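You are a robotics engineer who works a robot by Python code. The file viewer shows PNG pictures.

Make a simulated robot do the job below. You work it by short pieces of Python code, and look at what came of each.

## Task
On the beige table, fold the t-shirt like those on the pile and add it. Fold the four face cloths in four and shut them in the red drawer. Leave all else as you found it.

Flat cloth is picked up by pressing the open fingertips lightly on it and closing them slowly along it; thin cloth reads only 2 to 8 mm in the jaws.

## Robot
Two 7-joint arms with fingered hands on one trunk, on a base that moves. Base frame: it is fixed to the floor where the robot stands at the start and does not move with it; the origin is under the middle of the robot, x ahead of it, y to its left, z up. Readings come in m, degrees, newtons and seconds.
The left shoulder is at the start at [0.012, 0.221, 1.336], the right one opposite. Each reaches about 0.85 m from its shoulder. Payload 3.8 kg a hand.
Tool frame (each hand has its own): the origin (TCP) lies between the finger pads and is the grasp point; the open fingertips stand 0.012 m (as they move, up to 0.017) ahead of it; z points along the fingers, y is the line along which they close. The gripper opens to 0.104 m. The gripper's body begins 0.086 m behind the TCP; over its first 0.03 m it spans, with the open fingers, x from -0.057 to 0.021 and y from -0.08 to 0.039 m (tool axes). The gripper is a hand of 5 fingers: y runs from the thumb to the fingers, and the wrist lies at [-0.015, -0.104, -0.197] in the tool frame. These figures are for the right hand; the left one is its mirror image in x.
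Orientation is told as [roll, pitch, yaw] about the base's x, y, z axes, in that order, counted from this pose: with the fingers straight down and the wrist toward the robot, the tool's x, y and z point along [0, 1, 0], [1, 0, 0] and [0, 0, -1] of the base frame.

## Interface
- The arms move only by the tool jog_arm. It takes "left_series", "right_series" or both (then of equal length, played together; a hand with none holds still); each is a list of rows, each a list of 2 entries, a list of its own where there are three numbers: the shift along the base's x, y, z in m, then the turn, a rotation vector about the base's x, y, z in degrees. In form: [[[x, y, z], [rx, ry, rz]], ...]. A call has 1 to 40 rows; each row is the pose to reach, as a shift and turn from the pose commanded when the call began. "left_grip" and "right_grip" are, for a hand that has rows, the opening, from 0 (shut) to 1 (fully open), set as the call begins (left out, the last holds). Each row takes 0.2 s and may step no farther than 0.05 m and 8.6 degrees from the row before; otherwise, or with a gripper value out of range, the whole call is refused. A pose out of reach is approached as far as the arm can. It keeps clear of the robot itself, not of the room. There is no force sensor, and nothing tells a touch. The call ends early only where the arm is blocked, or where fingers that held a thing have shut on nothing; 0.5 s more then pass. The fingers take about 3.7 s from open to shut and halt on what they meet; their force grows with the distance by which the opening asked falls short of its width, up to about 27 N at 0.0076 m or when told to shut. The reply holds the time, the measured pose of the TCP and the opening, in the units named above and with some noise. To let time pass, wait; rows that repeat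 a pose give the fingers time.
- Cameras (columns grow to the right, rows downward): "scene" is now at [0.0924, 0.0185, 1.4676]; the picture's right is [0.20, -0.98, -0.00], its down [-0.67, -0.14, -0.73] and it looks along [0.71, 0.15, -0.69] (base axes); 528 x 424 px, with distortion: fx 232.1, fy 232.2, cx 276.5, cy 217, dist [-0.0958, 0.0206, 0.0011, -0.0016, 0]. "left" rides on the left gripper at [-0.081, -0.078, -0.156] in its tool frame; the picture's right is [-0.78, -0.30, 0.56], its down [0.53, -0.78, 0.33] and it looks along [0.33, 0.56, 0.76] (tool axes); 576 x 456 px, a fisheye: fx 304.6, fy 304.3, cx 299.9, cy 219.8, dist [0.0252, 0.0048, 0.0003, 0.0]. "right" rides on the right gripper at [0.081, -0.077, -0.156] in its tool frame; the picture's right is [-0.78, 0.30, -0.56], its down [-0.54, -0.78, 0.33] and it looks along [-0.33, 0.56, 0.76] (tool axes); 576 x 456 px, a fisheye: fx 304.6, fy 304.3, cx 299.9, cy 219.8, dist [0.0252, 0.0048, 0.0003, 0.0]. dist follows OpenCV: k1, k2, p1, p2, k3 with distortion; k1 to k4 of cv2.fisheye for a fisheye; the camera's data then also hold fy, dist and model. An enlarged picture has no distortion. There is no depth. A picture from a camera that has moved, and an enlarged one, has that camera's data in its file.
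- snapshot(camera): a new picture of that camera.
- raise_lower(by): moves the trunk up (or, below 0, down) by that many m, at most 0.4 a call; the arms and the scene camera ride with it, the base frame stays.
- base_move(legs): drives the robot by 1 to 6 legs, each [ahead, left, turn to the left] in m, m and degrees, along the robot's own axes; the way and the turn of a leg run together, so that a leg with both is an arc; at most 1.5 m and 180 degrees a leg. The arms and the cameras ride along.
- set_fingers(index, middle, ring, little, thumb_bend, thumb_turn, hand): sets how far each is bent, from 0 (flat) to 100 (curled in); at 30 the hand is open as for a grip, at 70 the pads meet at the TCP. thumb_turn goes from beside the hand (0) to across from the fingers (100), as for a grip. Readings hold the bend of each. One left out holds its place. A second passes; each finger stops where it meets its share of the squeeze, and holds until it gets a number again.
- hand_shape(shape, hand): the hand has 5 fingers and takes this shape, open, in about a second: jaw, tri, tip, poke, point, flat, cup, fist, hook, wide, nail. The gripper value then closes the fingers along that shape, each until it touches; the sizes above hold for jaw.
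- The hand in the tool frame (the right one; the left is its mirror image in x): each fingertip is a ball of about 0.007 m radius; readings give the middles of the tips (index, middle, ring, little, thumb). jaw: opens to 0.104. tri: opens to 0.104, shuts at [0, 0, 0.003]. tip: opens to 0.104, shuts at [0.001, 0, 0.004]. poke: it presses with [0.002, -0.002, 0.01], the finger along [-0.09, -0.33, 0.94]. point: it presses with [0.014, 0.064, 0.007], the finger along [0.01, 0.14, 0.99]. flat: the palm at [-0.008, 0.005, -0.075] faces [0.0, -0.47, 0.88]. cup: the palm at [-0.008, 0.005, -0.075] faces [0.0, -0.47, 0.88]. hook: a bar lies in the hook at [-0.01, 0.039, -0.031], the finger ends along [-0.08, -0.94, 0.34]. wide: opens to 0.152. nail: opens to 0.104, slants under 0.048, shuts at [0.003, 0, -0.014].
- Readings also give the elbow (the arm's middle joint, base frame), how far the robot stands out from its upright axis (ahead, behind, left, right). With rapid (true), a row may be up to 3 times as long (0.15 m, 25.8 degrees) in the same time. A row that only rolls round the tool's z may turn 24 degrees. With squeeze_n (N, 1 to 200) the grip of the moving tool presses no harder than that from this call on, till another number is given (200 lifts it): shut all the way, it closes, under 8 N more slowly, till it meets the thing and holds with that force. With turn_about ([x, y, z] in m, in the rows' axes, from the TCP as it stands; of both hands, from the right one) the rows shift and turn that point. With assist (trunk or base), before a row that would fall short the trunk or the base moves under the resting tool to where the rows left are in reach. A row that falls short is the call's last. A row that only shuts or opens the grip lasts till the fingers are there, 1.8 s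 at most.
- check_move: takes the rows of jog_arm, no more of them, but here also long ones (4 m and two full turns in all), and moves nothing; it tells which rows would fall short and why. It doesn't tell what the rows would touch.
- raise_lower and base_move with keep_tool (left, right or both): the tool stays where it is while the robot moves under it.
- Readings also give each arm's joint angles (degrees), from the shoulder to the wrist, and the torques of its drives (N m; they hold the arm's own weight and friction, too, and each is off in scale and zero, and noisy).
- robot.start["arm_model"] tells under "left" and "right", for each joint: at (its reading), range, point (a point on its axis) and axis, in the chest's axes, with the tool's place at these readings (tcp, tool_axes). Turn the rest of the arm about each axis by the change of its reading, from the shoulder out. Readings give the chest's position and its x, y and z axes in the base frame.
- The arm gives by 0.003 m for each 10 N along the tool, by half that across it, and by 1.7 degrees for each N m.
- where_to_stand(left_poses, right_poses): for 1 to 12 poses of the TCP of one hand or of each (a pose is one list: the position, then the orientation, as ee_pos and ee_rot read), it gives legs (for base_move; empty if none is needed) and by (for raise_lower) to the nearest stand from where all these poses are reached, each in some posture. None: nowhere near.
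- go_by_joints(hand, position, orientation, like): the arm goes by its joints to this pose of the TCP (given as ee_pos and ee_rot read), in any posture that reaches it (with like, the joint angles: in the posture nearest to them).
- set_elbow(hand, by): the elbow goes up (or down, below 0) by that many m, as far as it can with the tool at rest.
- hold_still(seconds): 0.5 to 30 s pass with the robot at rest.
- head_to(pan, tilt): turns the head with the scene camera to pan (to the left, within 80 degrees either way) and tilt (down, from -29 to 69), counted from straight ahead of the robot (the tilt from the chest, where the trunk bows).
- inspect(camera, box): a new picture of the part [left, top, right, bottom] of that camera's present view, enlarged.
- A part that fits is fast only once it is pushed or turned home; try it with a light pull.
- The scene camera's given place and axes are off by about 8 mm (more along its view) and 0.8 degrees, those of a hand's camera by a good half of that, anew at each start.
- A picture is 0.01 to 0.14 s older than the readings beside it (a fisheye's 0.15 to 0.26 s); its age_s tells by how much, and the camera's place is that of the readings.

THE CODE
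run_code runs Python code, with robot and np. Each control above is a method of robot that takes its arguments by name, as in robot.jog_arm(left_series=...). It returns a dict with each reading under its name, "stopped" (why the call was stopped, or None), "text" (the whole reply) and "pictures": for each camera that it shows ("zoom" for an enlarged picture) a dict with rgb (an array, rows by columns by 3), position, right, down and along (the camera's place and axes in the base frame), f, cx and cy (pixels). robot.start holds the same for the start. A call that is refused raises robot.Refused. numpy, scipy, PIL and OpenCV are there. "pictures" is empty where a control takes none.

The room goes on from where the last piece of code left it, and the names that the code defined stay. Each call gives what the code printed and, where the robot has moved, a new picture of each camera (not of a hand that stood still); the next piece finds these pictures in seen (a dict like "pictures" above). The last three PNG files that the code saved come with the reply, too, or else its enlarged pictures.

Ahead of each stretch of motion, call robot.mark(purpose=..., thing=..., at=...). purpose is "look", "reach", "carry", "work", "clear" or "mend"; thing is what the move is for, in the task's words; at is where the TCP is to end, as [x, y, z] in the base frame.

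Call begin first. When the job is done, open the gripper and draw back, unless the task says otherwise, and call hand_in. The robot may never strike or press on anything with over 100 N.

Request:
begin()

```text
The code runs in /workdir/runs/start0.
t: 0.0
left_ee_pos: [0.44, 0.4267, 0.9354]
left_ee_rot: [-0.3, 0.3, 0.1]
left_gripper_width: 0.1035
left_shape: jaw
left_bend: [30.0, 30.0, 30.0, 30.0, 30.0, 97.0]
left_fingertips: [[-0.0061, 0.0575, 0.0031], [0.0102, 0.0584, 0.0035], [0.028, 0.0605, 0.0001], [0.0431, 0.0571, -0.0189], [0.0003, -0.058, 0.0015]]
left_joint angles: [-4.0, 27.9, 18.5, 100.8, 36.1, -67.8, -11.5]
left_joint torques: [8.41, 8.89, 3.94, 6.88, -0.01, 0.75, -0.12]
left_elbow: [0.0198, 0.3659, 1.0809]
right_ee_pos: [0.5861, -0.1074, 0.9225]
right_ee_rot: [-0.4, 0.2, -0.1]
right_gripper_width: 0.1037
right_shape: jaw
right_bend: [30.0, 30.0, 30.0, 30.0, 30.0, 97.0]
right_fingertips: [[0.0063, 0.0583, 0.0026], [-0.0111, 0.0592, 0.0041], [-0.028, 0.0592, -0.0003], [-0.0427, 0.0567, -0.0187], [0.0, -0.0585, 0.0012]]
right_joint angles: [34.5, 14.5, -37.6, 75.6, 10.4, -65.1, 34.2]
right_joint torques: [14.65, -0.36, 5.06, 6.77, -0.23, 0.58, 0.04]
right_elbow: [0.1919, -0.2769, 1.111]
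trunk travel left (down, up): [-0.405, 0.051]
robot x, y, heading: [0.0008, -0.0011, 0.1]
stands out: [0.66, 0.32, 0.49, 0.35]
chest position: [-0.0275, -0.0, 1.3358]
chest axes: [[1.0, 0.0, -0.0081], [0.0, 1.0, -0.0001], [0.0081, 0.0001, 1.0]]
head pan, tilt: [11.7, 42.8]
at 0 s; pictures: scene, right, left
```

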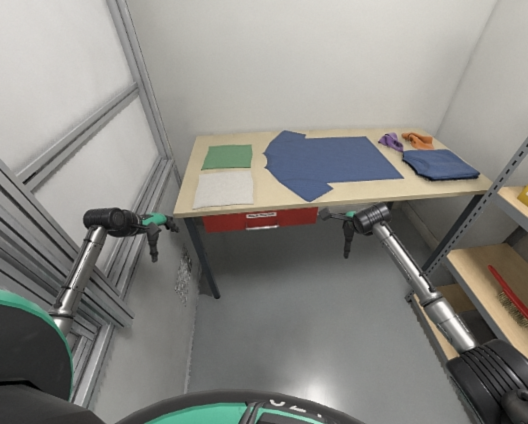

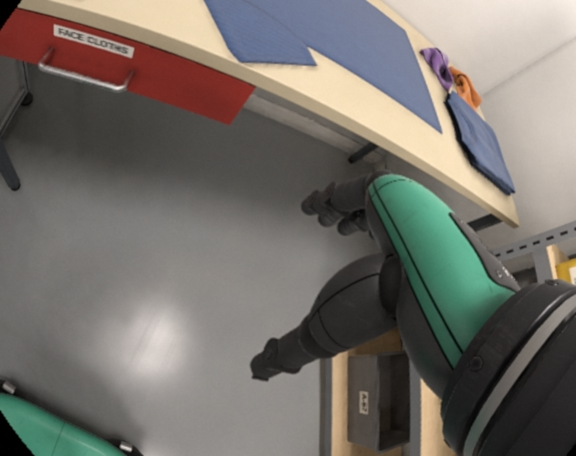

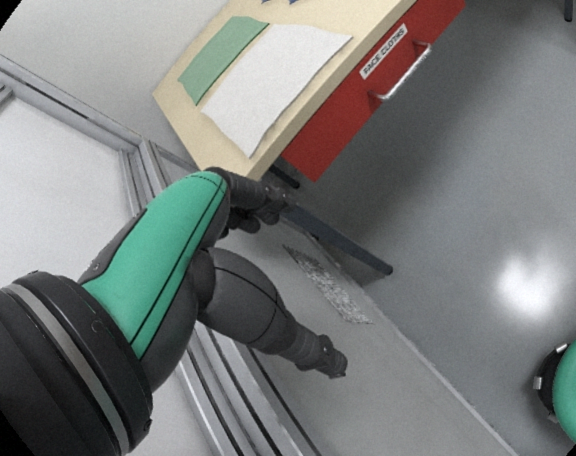

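```python
import json
print({k:v for k,v in robot.start.items() if k not in ('pictures','text')})
p=robot.start['pictures']['scene']
print({k:v for k,v in p.items() if k!='rgb'})
z1=robot.inspect(camera='scene',box=[165,110,345,250])
z2=robot.inspect(camera='scene',box=[250,100,420,230])
z3=robot.inspect(camera='scene',box=[365,110,505,210])
print({k:v for k,v in z3['pictures']['zoom'].items() if k!='rgb'}, z3['pictures']['zoom']['rgb'].shape)
```

```text
{'stopped': None, 't': 0.0, 'left_ee_pos': [0.44, 0.4267, 0.9354], 'left_ee_rot': [-0.3, 0.3, 0.1], 'left_gripper_width': 0.1035, 'left_shape': 'jaw', 'left_bend': [30.0, 30.0, 30.0, 30.0, 30.0, 97.0], 'left_fingertips': [[-0.0061, 0.0575, 0.0031], [0.0102, 0.0584, 0.0035], [0.028, 0.0605, 0.0001], [0.0431, 0.0571, -0.0189], [0.0003, -0.058, 0.0015]], 'left_joint angles': [-4.0, 27.9, 18.5, 100.8, 36.1, -67.8, -11.5], 'left_joint torques': [8.41, 8.89, 3.94, 6.88, -0.01, 0.75, -0.12], 'left_elbow': [0.0198, 0.3659, 1.0809], 'right_ee_pos': [0.5861, -0.1074, 0.9225], 'right_ee_rot': [-0.4, 0.2, -0.1], 'right_gripper_width': 0.1037, 'right_shape': 'jaw', 'right_bend': [30.0, 30.0, 30.0, 30.0, 30.0, 97.0], 'right_fingertips': [[0.0063, 0.0583, 0.0026], [-0.0111, 0.0592, 0.0041], [-0.028, 0.0592, -0.0003], [-0.0427, 0.0567, -0.0187], [0.0, -0.0585, 0.0012]], 'right_joint angles': [34.5, 14.5, -37.6, 75.6, 10.4, -65.1, 34.2], 'right_joint torques': [14.65, -0.36, 5.06, 6.77, -0.23, 0.58, 0.04], 'right_elbow': [0.1919, -0.2769, 1.111], 'trunk travel left (down, up)': [-0.405, 0.051], 'robot x, y, heading': [0.0008, -0.0011, 0.1], 'stands out': [0.66, 0.32, 0.49, 0.35], 'chest position': [-0.0275, -0.0, 1.3358], 'chest axes': [[1.0, 0.0, -0.0081], [0.0, 1.0, -0.0001], [0.0081, 0.0001, 1.0]], 'head pan, tilt': [11.7, 42.8], 'arm_model':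 {'left': {'at': [-4.02, 27.92, 18.5, 100.84, 36.15, -67.76, -11.49], 'range': [[-66.0, 170.0], [-23.0, 147.0], [-147.0, 147.0], [2.0, 144.0], [-164.0, 164.0], [-115.0, 115.0], [-172.0, 172.0]], 'point': [[0.0398, 0.152, 0.0003], [0.0398, 0.221, 0.0003], [0.0344, 0.262, -0.0769], [0.05, 0.3661, -0.2547], [0.1533, 0.4009, -0.254], [0.3654, 0.4427, -0.1991], [0.3987, 0.4425, -0.2429]], 'axis': [[0.0, -1.0, -0.0001], [0.9975, 0.0, -0.07], [0.0618, -0.4684, 0.8814], [0.2855, -0.8379, -0.4653], [-0.951, -0.1874, -0.2461], [0.1603, -0.979, 0.1258], [-0.6047, 0.0033, 0.7964]], 'slides': [False, False, False, False, False, False, False], 'tcp': [0.4706, 0.4268, -0.3959], 'tool_axes': [[-0.0017, 1.0, -0.0054], [1.0, 0.0017, 0.0037], [0.0037, -0.0054, -1.0]]}, 'right': {'at': [34.45, 14.51, -37.57, 75.64, 10.44, -65.05, 34.21], 'range': [[-66.0, 170.0], [-23.0, 147.0], [-147.0, 147.0], [2.0, 144.0], [-164.0, 164.0], [-115.0, 115.0], [-172.0, 172.0]], 'point': [[0.0398, -0.1522, 0.0002], [0.0398, -0.2212, 0.0002], [0.0878, -0.2431, -0.0697], [0.2217, -0.2769, -0.2233], [0.3214, -0.2349, -0.2365], [0.5116, -0.1212, -0.211], [0.5449, -0.1216, -0.2548]], 'axis': [[0.0, -1.0, -0.0001], [-0.8245, 0.0, -0.5659], [0.5478, -0.2505, -0.7982], [0.3903, -0.7674, 0.5087], [0.8527, 0.5097, 0.1146], [0.4468, -0.8251, 0.3457], [0.6052, -0.0059, -0.7961]], 'slides': [False, False, False, False, False, False, False], 'tcp': [0.6169, -0.1076, -0.4079], 'tool_axes': [[0.001, 1.0, -0.0067], [1.0, -0.0009, 0.0042], [0.0042, -0.0067, -1.0]]}}}
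{'position': array([0.0924, 0.0185, 1.4676]), 'right': array([ 0.2028, -0.9792, -0.0016]), 'down': array([-0.6717, -0.1379, -0.7278]), 'along': array([ 0.7125,  0.1486, -0.6858]), 'f': 232.1, 'cx': 276.5, 'cy': 217.0, 'fy': 232.2, 'dist': array([-0.0958,  0.0206,  0.0011, -0.0016,  0.    ]), 'model': 'radial', 'age_s': 0.1}
{'position': array([0.0924, 0.0185, 1.4676]), 'right': array([ 0.2028, -0.9792, -0.0016]), 'down': array([-0.6717, -0.1379, -0.7278]), 'along': array([ 0.7125,  0.1486, -0.6858]), 'f': 743.1, 'cx': -288.0, 'cy': 415.1, 'age_s': 0.1} (425, 528, 3)
at 0 s; pictures: 002_zoom.png, 003_zoom.png, 004_zoom.png
```

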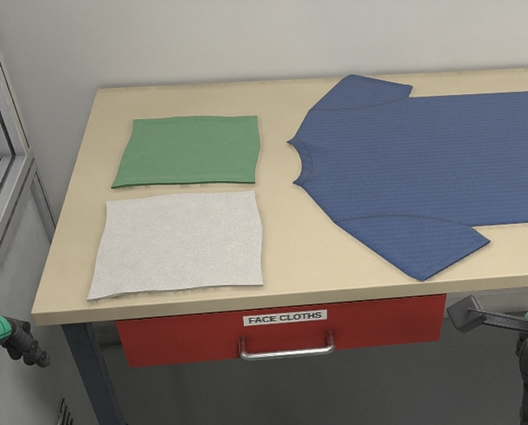

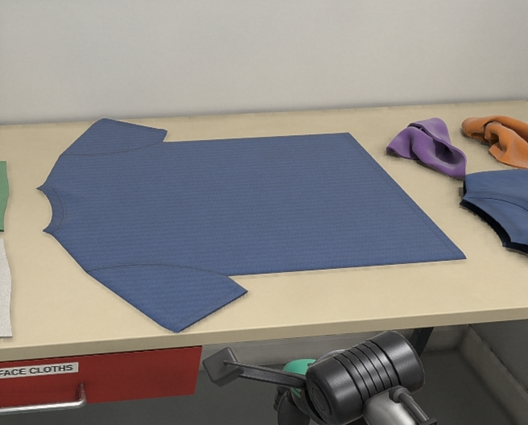

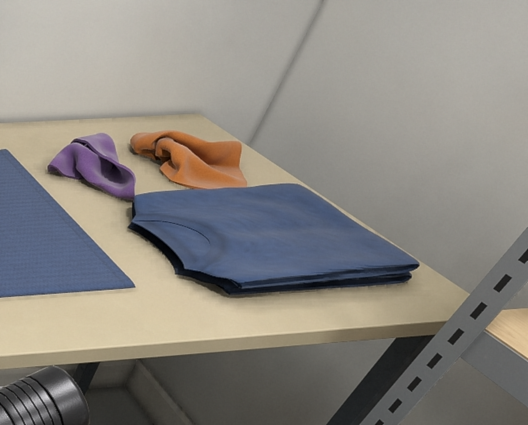

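```python
import cv2
from PIL import Image, ImageDraw
from scipy.spatial.transform import Rotation as Rot
from scipy.optimize import least_squares
np.set_printoptions(precision=4,suppress=True,linewidth=150)
def Kof(p): return np.array([[p['f'],0,p['cx']],[0,p.get('fy',p['f']),p['cy']],[0,0,1.]])
def Rof(p):
    R=np.array([p['right'],p['down'],p['along']],float).T
    u,s,vt=np.linalg.svd(R); return u@vt
def rays(p,uv):
    uv=np.array(uv,float).reshape(-1,1,2)
    m=p.get('model')
    if m is None or 'dist' not in p:
        n=(uv[:,0]-[p['cx'],p['cy']])/[p['f'],p.get('fy',p['f'])]
    elif m=='radial':
        n=cv2.undistortPointsIter(uv,Kof(p),np.array(p['dist'],float),None,None,(3,100,1e-9))[:,0]
    else:
        n=cv2.fisheye.undistortPoints(uv,Kof(p),np.array(p['dist'],float))[:,0]
    d=np.c_[n,np.ones(len(n))]@Rof(p).T
    return d/np.linalg.norm(d,axis=1)[:,None]
def onz(p,uv,z):
    d=rays(p,uv); o=np.array(p['position'])
    t=(z-o[2])/d[:,2]
    return o+d*t[:,None]
def proj(p,X):
    X=np.array(X,float).reshape(-1,3)
    c=(X-np.array(p['position']))@Rof(p)
    m=p.get('model')
    if m is None or 'dist' not in p:
        return c[:,:2]/c[:,2:]*[p['f'],p.get('fy',p['f'])]+[p['cx'],p['cy']]
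    if m=='radial':
        return cv2.projectPoints(c.reshape(-1,1,3),np.zeros(3),np.zeros(3),Kof(p),np.array(p['dist'],float))[0][:,0]
    r=np.hypot(c[:,0],c[:,1]); th=np.arctan2(r,c[:,2]); k=p['dist']
    td=th*(1+k[0]*th**2+k[1]*th**4+k[2]*th**6+k[3]*th**8)
    return c[:,:2]/np.maximum(r,1e-9)[:,None]*td[:,None]*[p['f'],p.get('fy',p['f'])]+[p['cx'],p['cy']]
def tri(obs):
    A=np.zeros((3,3));b=np.zeros(3);L=[]
    for p,uv in obs:
        d=rays(p,[uv])[0];o=np.array(p['position']);M=np.eye(3)-np.outer(d,d);A+=M;b+=M@o;L.append((M,o))
    X=np.linalg.solve(A,b)
    return X,[round(float(np.linalg.norm(M@(X-o))),4) for M,o in L]
def save(name,rgb,s=1):
    im=Image.fromarray(np.asarray(rgb).astype(np.uint8))
    if s!=1: im=im.resize((int(im.width*s),int(im.height*s)),Image.BICUBIC)
    im.save(name)
def zoom(cam,box): return robot.inspect(camera=cam,box=[int(b) for b in box])['pictures']['zoom']
S0=robot.start['pictures']
print({k:v for k,v in S0['left'].items() if k!='rgb'})
zl=zoom('left',[150,0,450,240])
zr=zoom('right',[0,0,300,240])
zs=zoom('scene',[165,160,285,250])
```

```text
{'position': array([0.3633, 0.347 , 1.0922]), 'right': array([-0.2975, -0.7793, -0.5515]), 'down': array([-0.7793,  0.5319, -0.3312]), 'along': array([ 0.5515,  0.3312, -0.7655]), 'f': 304.6, 'cx': 299.9, 'cy': 219.8, 'fy': 304.3, 'dist': array([0.0252, 0.0048, 0.0003, 0.    ]), 'model': 'fisheye', 'age_s': 0.22}
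at 0 s; pictures: 005_zoom.png, 006_zoom.png, 007_zoom.png
```

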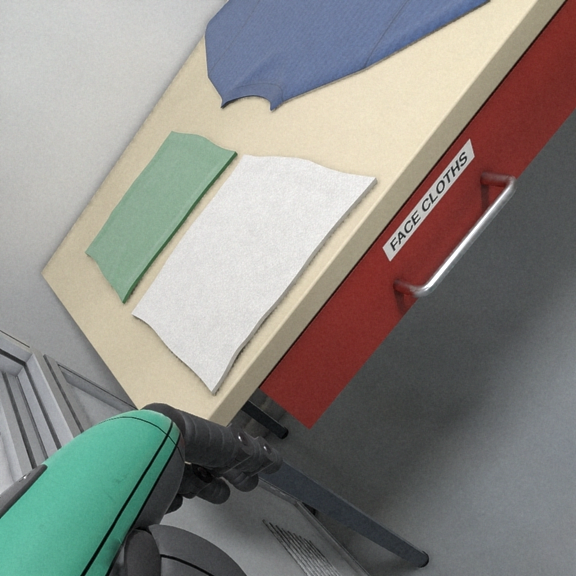

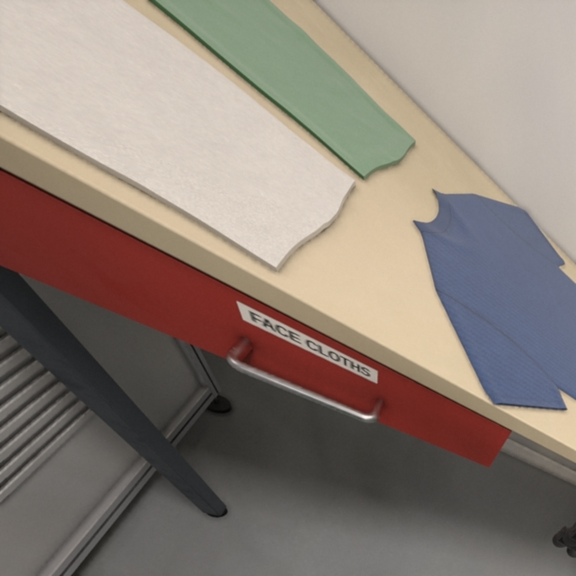

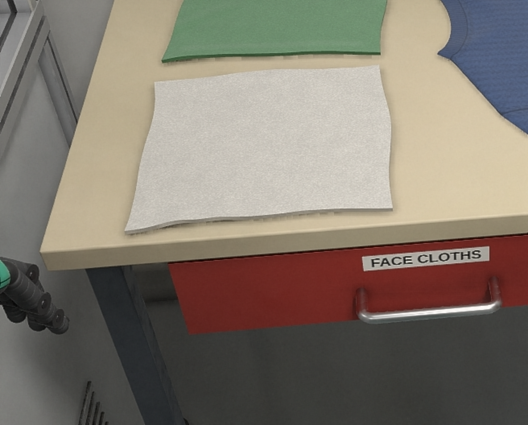

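```python
Z1=z1['pictures']['zoom'];Z2=z2['pictures']['zoom'];Z3=z3['pictures']['zoom']
pts={
'white near right':[(zl,(376,178)),(zr,(277,267)),(zs,(392,208))],
'white far right':[(zl,(245,155)),(zr,(354,182)),(zs,(380,65))],
'white near left':[(zl,(213,392)),(zs,(125,231))],
'white far left':[(zl,(132,314)),(zs,(155,82))],
'green near right':[(zl,(236,152)),(zr,(364,175)),(zs,(380,52))],
'green near left':[(zl,(124,300)),(zs,(162,59))],
'green far right':[(zl,(172,131)),(zr,(414,142)),(Z1,(257,116))],
'green far left':[(zl,(85,252)),(Z1,(133,120))],
'neck near':[(zl,(272,110)),(zr,(414,221)),(Z1,(293,182))],
'neck far':[(zl,(222,107)),(zr,(433,190)),(Z1,(287,141))],
'label tl':[(zl,(383,247)),(zr,(237,301)),(zs,(362,257))],
'label br':[(zl,(475,157)),(zr,(378,384)),(zs,(489,261))],
'handle L':[(zl,(420,293)),(zr,(232,361)),(zs,(366,317))],
'handle R':[(zl,(512,183)),(zr,(372,418)),(zs,(495,307))],
'handle L base':[(zl,(400,287)),(zr,(245,345)),(zs,(361,293))],
'drawer BL':[(zl,(309,430)),(zs,(189,334))],
'drawer BR':[(zr,(491,467)),(Z1,(440,341))],
'drawer TR':[(zr,(511,431)),(Z1,(446,294))],
'table near left':[(zl,(208,422)),(zs,(41,251))],
'table far left':[(zl,(41,272)),(Z1,(98,89))],
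'sleeve near tip':[(zr,(495,403)),(Z1,(422,280))],
'sleeve near under':[(zr,(566,408)),(Z1,(490,241))],
'leg foot':[(zl,(424,562)),(zr,(220,512))],
}
for k,o in pts.items(): print(k,*tri(o))
```

```text
white near right [0.8121 0.2675 0.8153] [0.0057, 0.0097, 0.0151]
white far right [1.0631 0.358  0.814 ] [0.0056, 0.0131, 0.0168]
white near left [0.7615 0.5353 0.7877] [0.011, 0.011]
white far left [1.05   0.642  0.7759] [0.0073, 0.0073]
green near right [1.0948 0.3665 0.8136] [0.0068, 0.0105, 0.0152]
green near left [1.0896 0.6483 0.7835] [0.0085, 0.0085]
green far right [1.3505 0.44   0.8122] [0.0058, 0.0153, 0.0175]
green far left [1.3636 0.7269 0.7835] [0.0058, 0.0058]
neck near [1.1122 0.2973 0.8108] [0.0075, 0.0103, 0.0155]
neck far [1.2621 0.349  0.8095] [0.0076, 0.0127, 0.0167]
label tl [0.7825 0.2938 0.7692] [0.005, 0.0111, 0.0161]
label br [0.8262 0.1702 0.7487] [0.0057, 0.0093, 0.015]
handle L [0.7467 0.285  0.7192] [0.0046, 0.0119, 0.0162]
handle R [0.7906 0.1555 0.7209] [0.0052, 0.0088, 0.0138]
handle L base [0.777  0.2978 0.7184] [0.0066, 0.0123, 0.0189]
drawer BL [0.7117 0.4712 0.6958] [0.0126, 0.0126]
drawer BR [ 0.8291 -0.0112  0.7456] [0.0085, 0.0085]
drawer TR [ 1.0932 -0.0067  0.6183] [0.0067, 0.0067]
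table near left [0.5633 0.4616 0.9403] [0.0189, 0.0189]
table far left [1.5315 0.8995 0.7701] [0.0035, 0.0035]
sleeve near tip [0.9795 0.0408 0.7371] [0.0075, 0.0075]
sleeve near under [ 1.1179 -0.0754  0.7458] [0.0015, 0.0015]
leg foot [ 0.7392  0.565  -0.0697] [0.0005, 0.0005]
at 0 s; pictures: none, as the robot has not moved
```

```python
for p,c in [(zl,'left'),(zr,'right'),(zs,'scene'),(Z1,'scene'),(Z2,'scene'),(Z3,'scene')]+[(S0[c],c) for c in S0]: p['cam']=c
CAL={c:np.zeros(6) for c in ('scene','left','right')}
def cor(p,cal=None):
    cal=(cal or CAL)[p['cam']]
    R=Rof(p); q=dict(p)
    q['position']=np.array(p['position'])+R@cal[:3]
    R2=R@Rot.from_rotvec(cal[3:]).as_matrix()
    q['right'],q['down'],q['along']=R2.T
    return q
def BA(pts,flat,off={},verbose=True):
    names=list(pts); X0=np.array([tri([(cor(p),uv) for p,uv in pts[k]])[0] for k in names])
    cams=['scene','left','right']
    sig={'scene':np.array([.006,.006,.01,.01,.01,.01]),'left':np.array([.005]*3+[.007]*3),'right':np.array([.005]*3+[.007]*3)}
    def res(x):
        cal={c:x[6*i:6*i+6] for i,c in enumerate(cams)}
        zt=x[18];X=x[19:].reshape(-1,3);r=[]
        cache={}
        for k,Xi in zip(names,X):
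            for p,uv in pts[k]:
                if id(p) not in cache: cache[id(p)]=cor(p,cal)
                r+=list((proj(cache[id(p)],Xi)[0]-uv)/1.5)
            if k in flat: r.append((Xi[2]-zt-flat[k])/0.002)
        for c in cams: r+=list(cal[c]/sig[c])
        return np.array(r)
    x0=np.r_[np.concatenate([CAL[c] for c in cams]),0.8,X0.ravel()]
    s=least_squares(res,x0,loss='soft_l1')
    cal={c:s.x[6*i:6*i+6] for i,c in enumerate(cams)}
    X=dict(zip(names,s.x[19:].reshape(-1,3)))
    if verbose:
        print('zt',s.x[18],'cost',s.cost); 
        for c in cams: print(c,cal[c][:3],np.degrees(cal[c][3:]))
        for k in names: print(k,X[k],[np.round(proj(cor(p,cal),X[k])[0]-uv,1).tolist() for p,uv in pts[k]])
    return cal,s.x[18],X
for k in ['drawer TR','table near left','drawer BR']: pts.pop(k)
flat={k:0.004 for k in pts if k.split()[0] in('white','green','neck','sleeve')}
flat['table far left']=0
cal,zt,X=BA(pts,flat)
CAL=cal
```

```text
zt 0.8106893222141015 cost 11.271973732778122
scene [ 0.0031  0.0039 -0.0028] [-0.8754  0.014  -1.0662]
left [ 0.0006 -0.0001  0.0014] [ 0.1222  0.1314 -0.1181]
right [-0.0002 -0.0035 -0.0024] [-0.1467 -0.0962  0.3178]
white near right [0.8044 0.2648 0.8146] [[-0.4, -0.1], [-0.4, 0.3], [0.6, -0.1]]
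white far right [1.0469 0.353  0.8151] [[0.3, 0.1], [1.3, -0.3], [-0.9, 0.5]]
white near left [0.7123 0.507  0.8145] [[-0.1, -0.3], [-0.2, 0.2]]
white far left [0.9547 0.5941 0.8145] [[0.2, -0.4], [-0.4, -0.0]]
green near right [1.0758 0.3611 0.8153] [[-0.3, -0.2], [-0.5, 1.2], [-0.3, -0.4]]
green near left [1.0005 0.6058 0.815 ] [[-0.7, 0.8], [0.9, 0.1]]
green far right [1.321  0.4313 0.8149] [[0.7, 0.6], [0.8, -0.5], [-0.2, 0.0]]
green far left [1.2448 0.676  0.815 ] [[0.4, 0.4], [0.1, -0.5]]
neck near [1.0914 0.2928 0.8138] [[-0.6, -0.9], [-0.5, 0.1], [0.1, 0.4]]
neck far [1.2335 0.3423 0.8136] [[-0.2, -0.7], [-0.0, -0.4], [-0.0, 0.7]]
label tl [0.7761 0.2911 0.7677] [[0.3, 0.4], [0.1, -0.4], [0.3, -0.1]]
label br [0.8201 0.1683 0.7475] [[-0.3, -0.0], [-0.5, 0.0], [0.7, 0.1]]
handle L [0.7413 0.2829 0.717 ] [[1.5, 0.1], [0.9, -0.6], [-2.6, -0.1]]
handle R [0.7855 0.1536 0.719 ] [[0.1, 0.5], [-1.1, 0.5], [1.0, -1.3]]
handle L base [0.7716 0.2953 0.7156] [[-0.4, -0.4], [0.4, -0.8], [0.0, 2.1]]
drawer BL [0.7184 0.4745 0.6677] [[0.2, 0.2], [0.0, -0.2]]
table far left [1.369  0.8179 0.8109] [[0.5, 0.3], [-0.0, -0.4]]
sleeve near tip [0.8695 0.0302 0.8146] [[-0.1, -0.4], [0.4, 0.3]]
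sleeve near under [ 0.9952 -0.0661  0.8148] [[0.2, 0.8], [-0.5, -0.5]]
leg foot [ 0.7338  0.556  -0.0422] [[-0.8, -0.6], [-0.2, 1.7]]
at 0 s; pictures: none, as the robot has not moved
```

```python
ZT=0.811
def mkT(origin,ang):
    c,s=np.cos(np.radians(ang)),np.sin(np.radians(ang))
    return np.array(origin,float),np.array([[c,-s,0],[s,c,0],[0,0,1]])
e=onz(cor(Z1),[(32,313),(445,282)],ZT); e2=onz(cor(Z2),[(0,347),(528,305)],ZT); e3=onz(cor(Z3),[(0,352),(440,321),(203,114),(0,123)],ZT)
print(e,e2,e3)
E=np.r_[e,e2,e3[:2]]
d=np.linalg.svd(E[:,:2]-E[:,:2].mean(0))[2][0]; print(d,np.degrees(np.arctan2(d[0],-d[1])))
TA=np.degrees(np.arctan2(d[0],-d[1])); TA=TA if abs(TA)<90 else TA-180*np.sign(TA)
TO,TR=mkT([e[0][0],e[0][1],0],TA)
def W(P): return np.array(P,float)@TR.T+TO
def T(P): return (np.array(P,float)-TO)@TR
def top(p,ur,vr,z=None,res=0.002,grid=0.1,name=None,marks=None):
    z=ZT if z is None else z
    us=np.arange(ur[1],ur[0],-res); vs=np.arange(vr[1],vr[0],-res)
    U,V=np.meshgrid(us,vs,indexing='ij')
    P=W(np.c_[U.ravel(),V.ravel(),np.full(U.size,z)])
    ps=p if isinstance(p,list) else [p]
    out=np.zeros(U.shape+(3,),np.uint8)
    for q in ps:
        q=cor(q); uv=proj(q,P).astype(np.float32)
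        cz=(P-q['position'])@q['along']; dn=cz/np.linalg.norm(P-q['position'],axis=1)
        h,w=q['rgb'].shape[:2]
        ok=((uv[:,0]>0)&(uv[:,0]<w-1)&(uv[:,1]>0)&(uv[:,1]<h-1)&(dn>0.3)).reshape(U.shape)
        im=cv2.remap(np.ascontiguousarray(q['rgb']),uv[:,0].reshape(U.shape),uv[:,1].reshape(U.shape),cv2.INTER_CUBIC)
        out[ok]=im[ok]
    im=Image.fromarray(out); dr=ImageDraw.Draw(im,'RGBA')
    if grid:
        for u in np.arange(np.ceil(ur[0]/grid)*grid,ur[1],grid):
            y=(ur[1]-u)/res; dr.line([(0,y),(im.width,y)],fill=(255,0,0,60)); dr.text((2,y-10),'%.2f'%u,fill=(255,0,0,255))
        for v in np.arange(np.ceil(vr[0]/grid)*grid,vr[1],grid):
            x=(vr[1]-v)/res; dr.line([(x,0),(x,im.height)],fill=(255,0,0,60)); dr.text((x+2,2),'%.2f'%v,fill=(255,0,0,255))
    for m in (marks or []):
        x=(vr[1]-m[1])/res;y=(ur[1]-m[0])/res; dr.ellipse([x-3,y-3,x+3,y+3],outline=(255,255,0,255))
    if name: im.save(name)
    return out
print(TA,TO,T(E),T(e3),T(X['table far left']),T([0,0,0]))
top([S0['scene'],Z1,Z2,Z3],(-0.1,0.9),(-2.0,0.1),name='top.png',res=0.0015)
za=zoom('scene',[395,135,485,195]);za['cam']='scene'
save('a.png',za['rgb'],1.6)
zb=zoom('right',[420,60,550,220]);zb['cam']='right'
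save('b.png',zb['rgb'],1.5)
```

```text
[[ 0.6714  0.573   0.811 ]
 [ 0.8777 -0.0041  0.811 ]] [[ 0.7809  0.2763  0.811 ]
 [ 1.0647 -0.5004  0.811 ]] [[ 0.9643 -0.2129  0.811 ]
 [ 1.1908 -0.8578  0.811 ]
 [ 1.9314 -0.7016  0.811 ]
 [ 1.7705 -0.2573  0.811 ]]
[ 0.3423 -0.9396] 20.016133607993154
20.016133607993154 [0.6714 0.573  0.    ] [[ 0.      0.      0.811 ]
 [-0.0038 -0.6129  0.811 ]
 [ 0.0013 -0.3162  0.811 ]
 [ 0.0021 -1.1431  0.811 ]
 [ 0.0062 -0.8387  0.811 ]
 [-0.0018 -1.5222  0.811 ]] [[ 0.0062 -0.8387  0.811 ]
 [-0.0018 -1.5222  0.811 ]
 [ 0.7476 -1.6289  0.811 ]
 [ 0.7485 -1.1564  0.811 ]] [ 0.7392 -0.0087  0.8109] [-0.827  -0.3086  0.    ]
at 0 s; pictures: top.png, a.png, b.png
```

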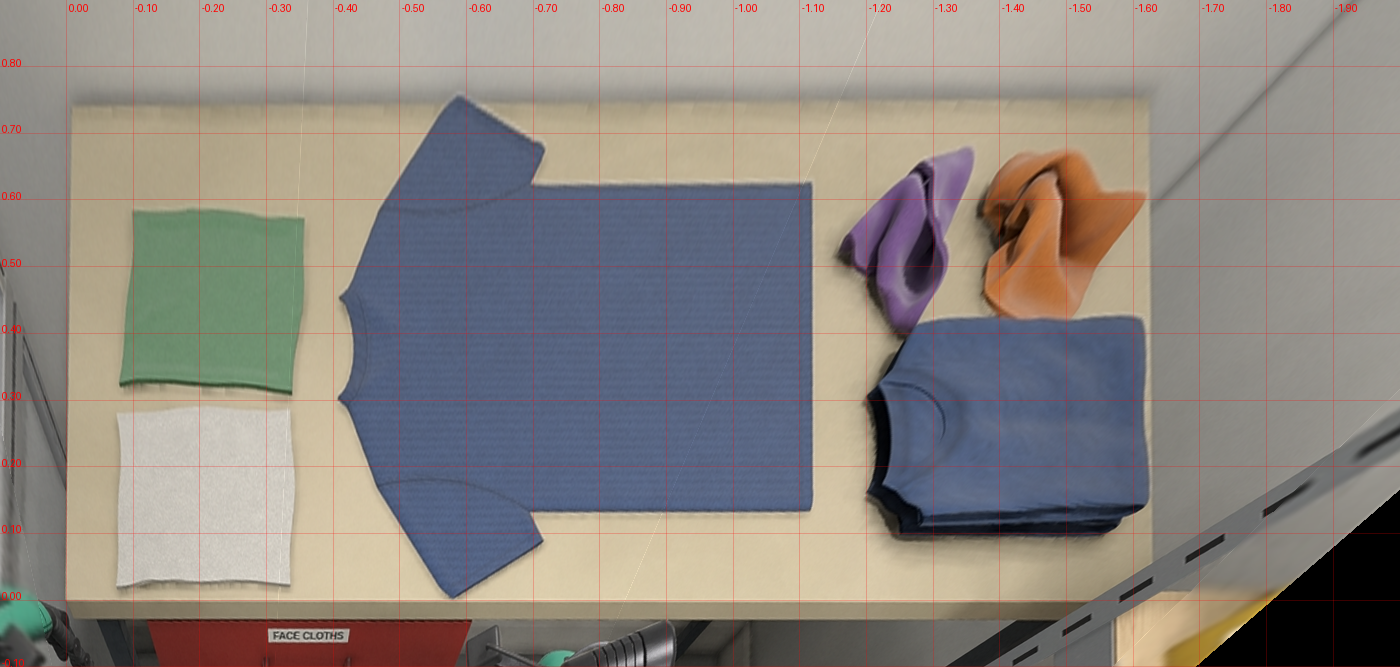

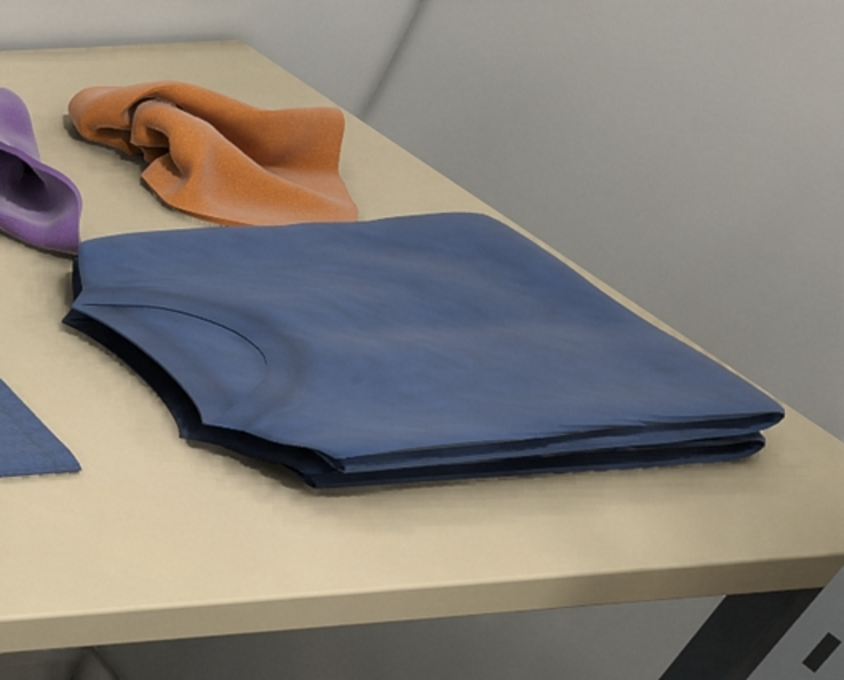

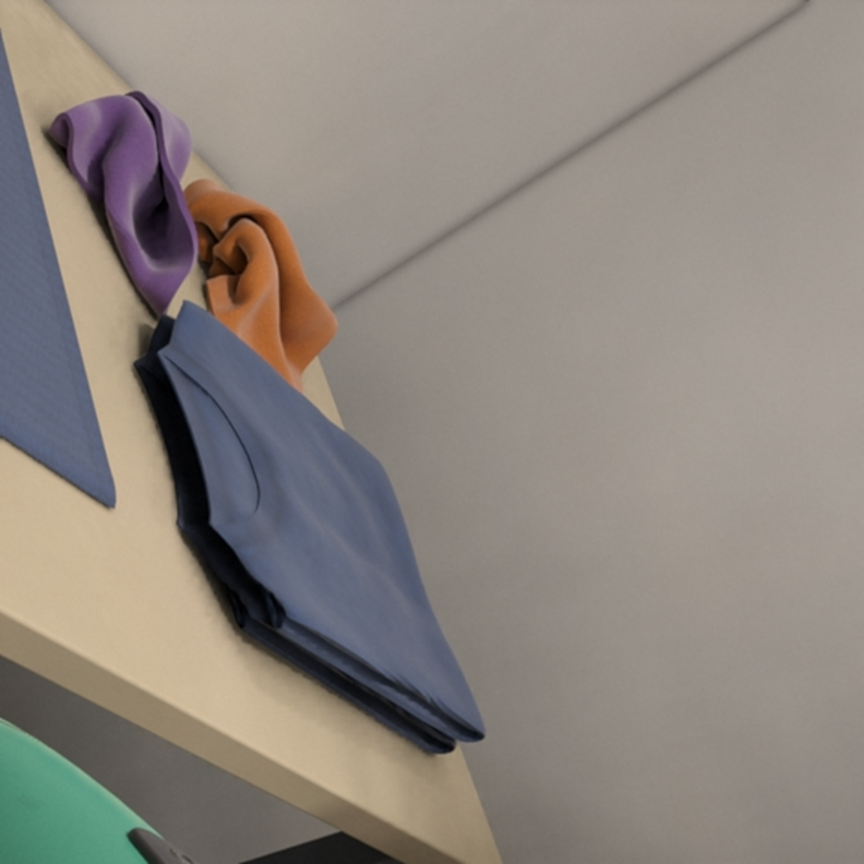

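```python
def zm(cam,box):
    z=zoom(cam,box); z['cam']=cam; return z
zc=zm('scene',[330,130,528,400]); save('a.png',zc['rgb'],1.7)
zd=zm('right',[280,100,576,456]); save('b.png',zd['rgb'],1.5)
ze=zm('scene',[0,100,280,424]); save('c.png',ze['rgb'],1.5)
print(zc['rgb'].shape,zd['rgb'].shape,ze['rgb'].shape)
print([m for m in dir(robot) if not m.startswith('_')])
```

```text
(425, 528, 3) (576, 576, 3) (425, 528, 3)
['Refused', 'start']
at 0 s; pictures: a.png, b.png, c.png
```

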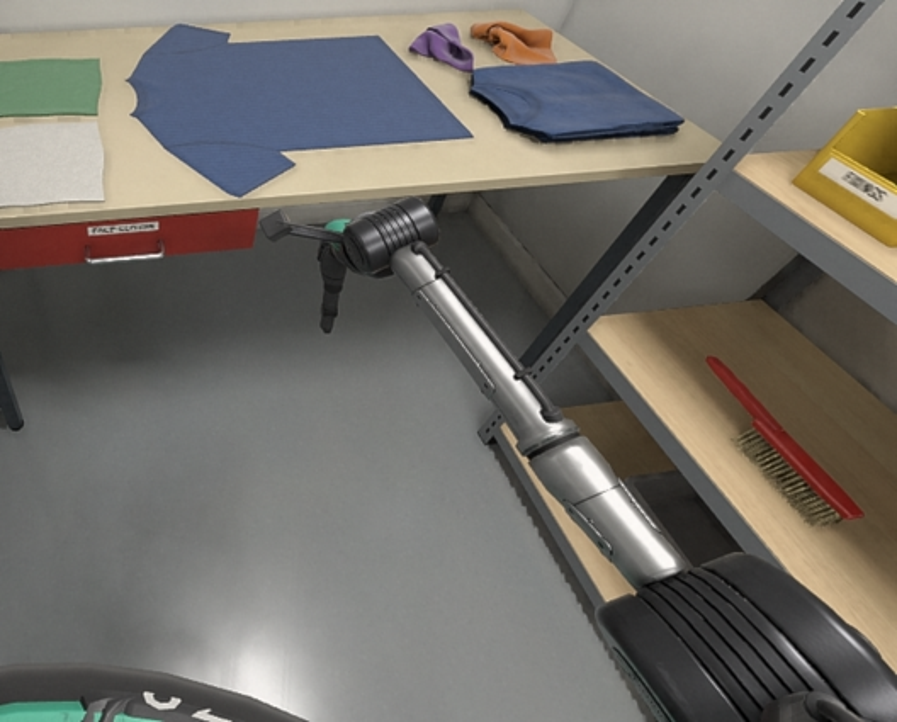

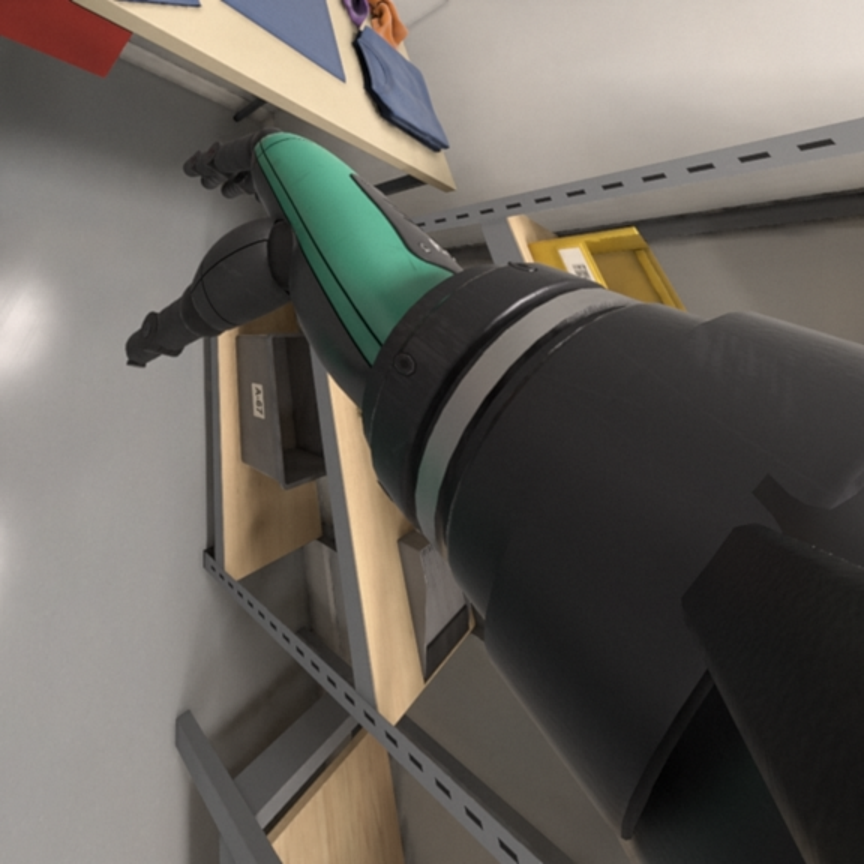

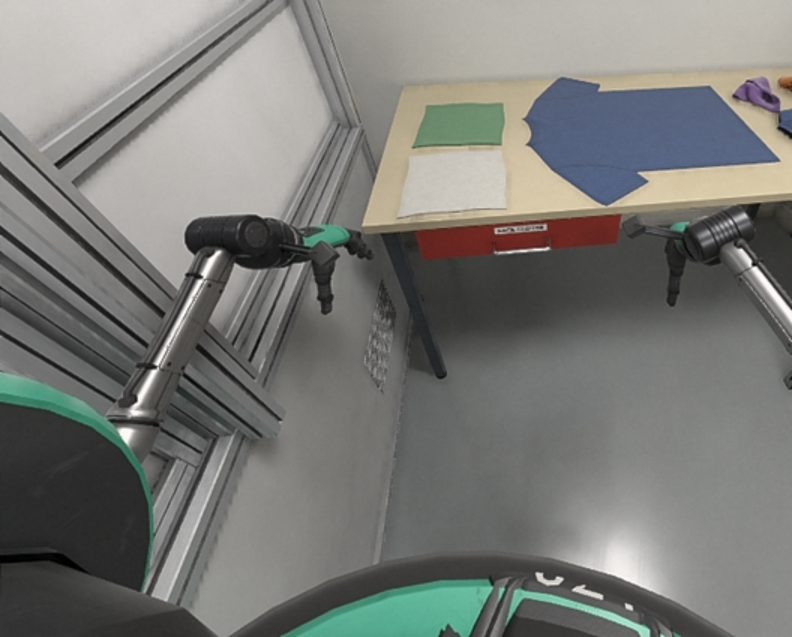

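```python
print('post foot',T(onz(cor(zc),np.array([(484,440)])/1.7,0)))
print('post feet R',T(onz(cor(zd),np.array([(205,565),(178,740),(205,345)])/1.5,0)))
print('wall base',T(onz(cor(ze),np.array([(378,560),(405,370),(440,377)])/1.5,0)))
# post line
for p,uvs in ((zc,np.array([(484,440),(860,5)])/1.7),(zd,np.array([(420,226),(860,137)])/1.5)):
    for z in (0.5,0.8,1.0): print(z,T(onz(cor(p),uvs,z))[:,:2].ravel())
print('base',onz(cor(S0['right']),[(0,392),(60,418),(130,450)],0.25),onz(cor(S0['left']),[(540,385),(556,350),(560,440)],0.25))
print('frame end',tri([(cor(ze),np.array((280,425))/1.5),(cor(S0['left']),(300,450))]))
AM=robot.start['arm_model']
def fk(side,q,full=False):
    m=AM[side]; R=np.eye(3); t=np.zeros(3); P=[]
    for i in range(7):
        p=np.array(m['point'][i]); a=np.array(m['axis'][i]); a=a/np.linalg.norm(a)
        P.append(R@p+t)
        Ri=Rot.from_rotvec(a*np.radians(q[i]-m['at'][i])).as_matrix()
        t=t+R@(p-Ri@p); R=R@Ri
    tcp=R@np.array(m['tcp'])+t; Rt=R@np.array(m['tool_axes']).T
    return (tcp,Rt,np.array(P)) if full else (tcp,Rt)
R0=np.array([[0,1,0],[1,0,0],[0,0,-1.]]).T
def rpy2R(r): return Rot.from_euler('xyz',r,degrees=True).as_matrix()@R0
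def R2rpy(R): return Rot.from_matrix(R@R0.T).as_euler('xyz',degrees=True)
def pose(side,u,v,z,r,p,y):  # table axes -> list
    return list(map(float,W([u,v,z])))+list(map(float,R2rpy(TR@rpy2R([r,p,y]))))
for u in (0.4,0.5,0.6,0.7):
  for pit in (0,-30):
    r=robot.where_to_stand(left_poses=[pose('left',u,-0.55,0.815,0,pit,0)],right_poses=[pose('right',u,-1.08,0.815,0,pit,0)])
    print(u,pit,r['text'])
```

```text
post foot [[-0.1689 -1.3261  0.    ]]
post feet R [[-1.0358 -1.3257  0.    ]
 [-1.327  -1.2327  0.    ]
 [-0.4394 -1.3398  0.    ]]
wall base [[-0.4967  0.1038  0.    ]
 [ 0.0751  0.0937  0.    ]
 [ 0.0299 -0.0393  0.    ]]
0.5 [-0.3632 -0.9849  1.3338 -3.8183]
0.8 [-0.4798 -0.7802  0.6905 -2.7343]
1.0 [-0.5576 -0.6437  0.2617 -2.0116]
0.5 [ 0.0616 -2.23   -1.0343  2.2657]
0.8 [-0.1531 -1.3387 -0.6829  0.8348]
1.0 [-0.2962 -0.7445 -0.4486 -0.1192]
base [[ 0.2228  0.1642  0.25  ]
 [ 0.2435  0.0058  0.25  ]
 [ 0.2414 -0.1821  0.25  ]] [[0.1713 0.2782 0.25  ]
 [0.2281 0.2057 0.25  ]
 [0.0138 0.2848 0.25  ]]
frame end (array([0.2924, 0.6248, 0.6503]), [0.0464, 0.0464])
0.4 0 legs: [[0.75, -0.225, 0.0]]
by: -0.3
0.4 -30 legs: [[0.6, -0.15, 0.0]]
by: -0.4
0.5 0 legs: [[0.825, -0.225, 0.0], [0.0, 0.0, 15.0]]
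by: -0.2
0.5 -30 legs: [[0.75, -0.225, 0.0]]
by: -0.3
0.6 0 legs: None
by: None
0.6 -30 legs: [[0.75, -0.15, 0.0], [0.0, 0.0, 30.0]]
by: -0.3
0.7 0 legs: None
by: None
0.7 -30 legs: None
by: None
at 0 s; pictures: scene
```

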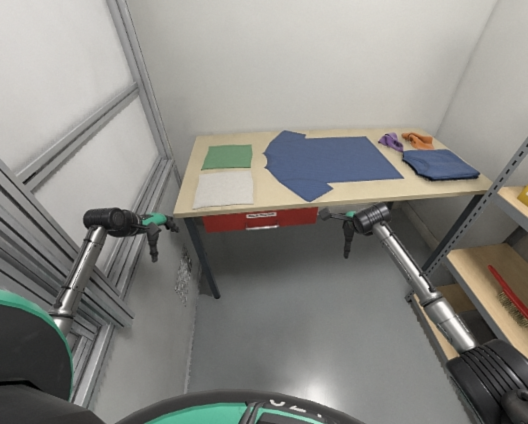

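```python
ST=dict(robot.start); LOG=[]
CMD={}
def meas(side,r=None):
    r=r or ST
    return T(r[side+'_ee_pos']), TR.T@rpy2R(r[side+'_ee_rot'])
def sync(sides=('left','right')):
    for s in sides: CMD[s]=meas(s)
def upd(r):
    for k,v in r.items():
        if k!='pictures': ST[k]=v
    for c,p in r.get('pictures',{}).items(): p['cam']=c
    LOG.append({k:v for k,v in r.items() if k not in('pictures','text')})
    if r.get('stopped'): print('STOPPED:',r['stopped'])
    return r
def rpos():
    x,y,h=ST['robot x, y, heading']; p=T([x,y,0]); return np.array([p[0],p[1],h-TA])
def show(sides=('left','right')):
    print('t',ST['t'],'robot',rpos(),'chest',T(ST['chest position']),'bow',round(float(np.degrees(np.arcsin(-ST['chest axes'][0][2]))),1),'out',ST['stands out'])
    for s in sides:
        p,R=meas(s)
        print(s,p,np.round(R2rpy(R),1),'w',ST[s+'_gripper_width'],'err',np.round((p-CMD[s][0])*1000,1) if s in CMD else None,'q',ST[s+'_joint angles'],'elbow',T(ST[s+'_elbow']))
def leg_to(u,v,h):
    p=rpos(); a=np.radians(p[2]); d=np.array([u-p[0],v-p[1]]); th=np.radians(h-p[2])
    b=a+th/2; c,s=np.cos(b),np.sin(b); k=1/np.sinc(th/2/np.pi)
    return [float(k*(c*d[0]+s*d[1])),float(k*(-s*d[0]+c*d[1])),float(h-p[2])]
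def snap(c):
    p=robot.snapshot(camera=c)['pictures'][c]; p['cam']=c; return p
def mark(purpose,thing,at): robot.mark(purpose=purpose,thing=thing,at=[float(x) for x in W(at)])
mark('reach','t-shirt',[0.15,-1.09,0.92])
print(leg_to(-0.42,-0.85,0))
r=upd(robot.base_move(legs=[leg_to(-0.42,-0.85,0)]))
r=upd(robot.head_to(pan=0,tilt=48))
sync();show()
```

```text
[0.49641297468909196, -0.46398378942949176, 19.916133607993153]
t 5.7 robot [-0.414  -0.855   1.0839] chest [-0.4428 -0.8529  1.3357] bow 0.5 out [0.66, 0.37, 0.49, 0.35]
left [ 0.0183 -0.4185  0.9357] [-0.3  0.3  1. ] w 0.1035 err [0. 0. 0.] q [-4.0, 27.9, 18.5, 100.8, 36.2, -67.8, -11.5] elbow [-0.4    -0.4865  1.081 ]
right [ 0.1728 -0.9508  0.9223] [-0.4  0.2  0.8] w 0.1037 err [0. 0. 0.] q [34.5, 14.5, -37.6, 75.5, 10.4, -65.0, 34.2] elbow [-0.2182 -1.1263  1.1109]
at 6 s; pictures: scene, right, left
```

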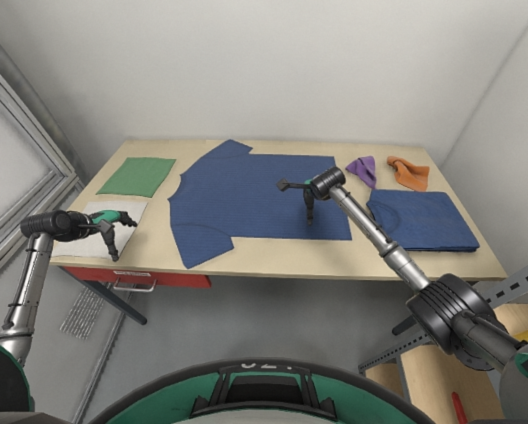

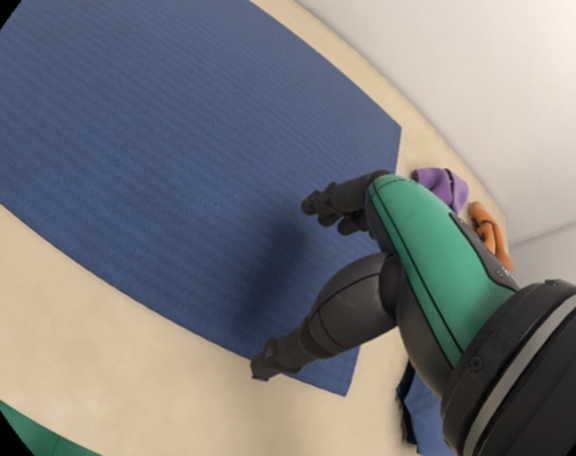

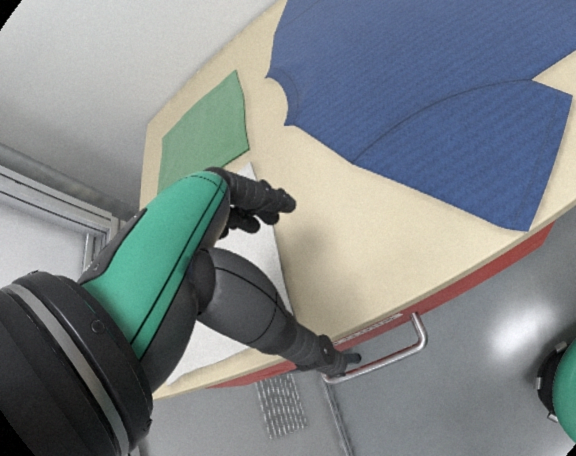

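```python
S1={c:dict(seen[c],cam=c) for c in seen}
Ya=zm('scene',[90,130,280,290]); save('a.png',Ya['rgb'],2)
Yb=zm('scene',[320,130,510,290]); save('b.png',Yb['rgb'],2)
Yc=zm('scene',[360,170,490,270]); save('c.png',Yc['rgb'],2)
```

```text
at 6 s; pictures: a.png, b.png, c.png
```

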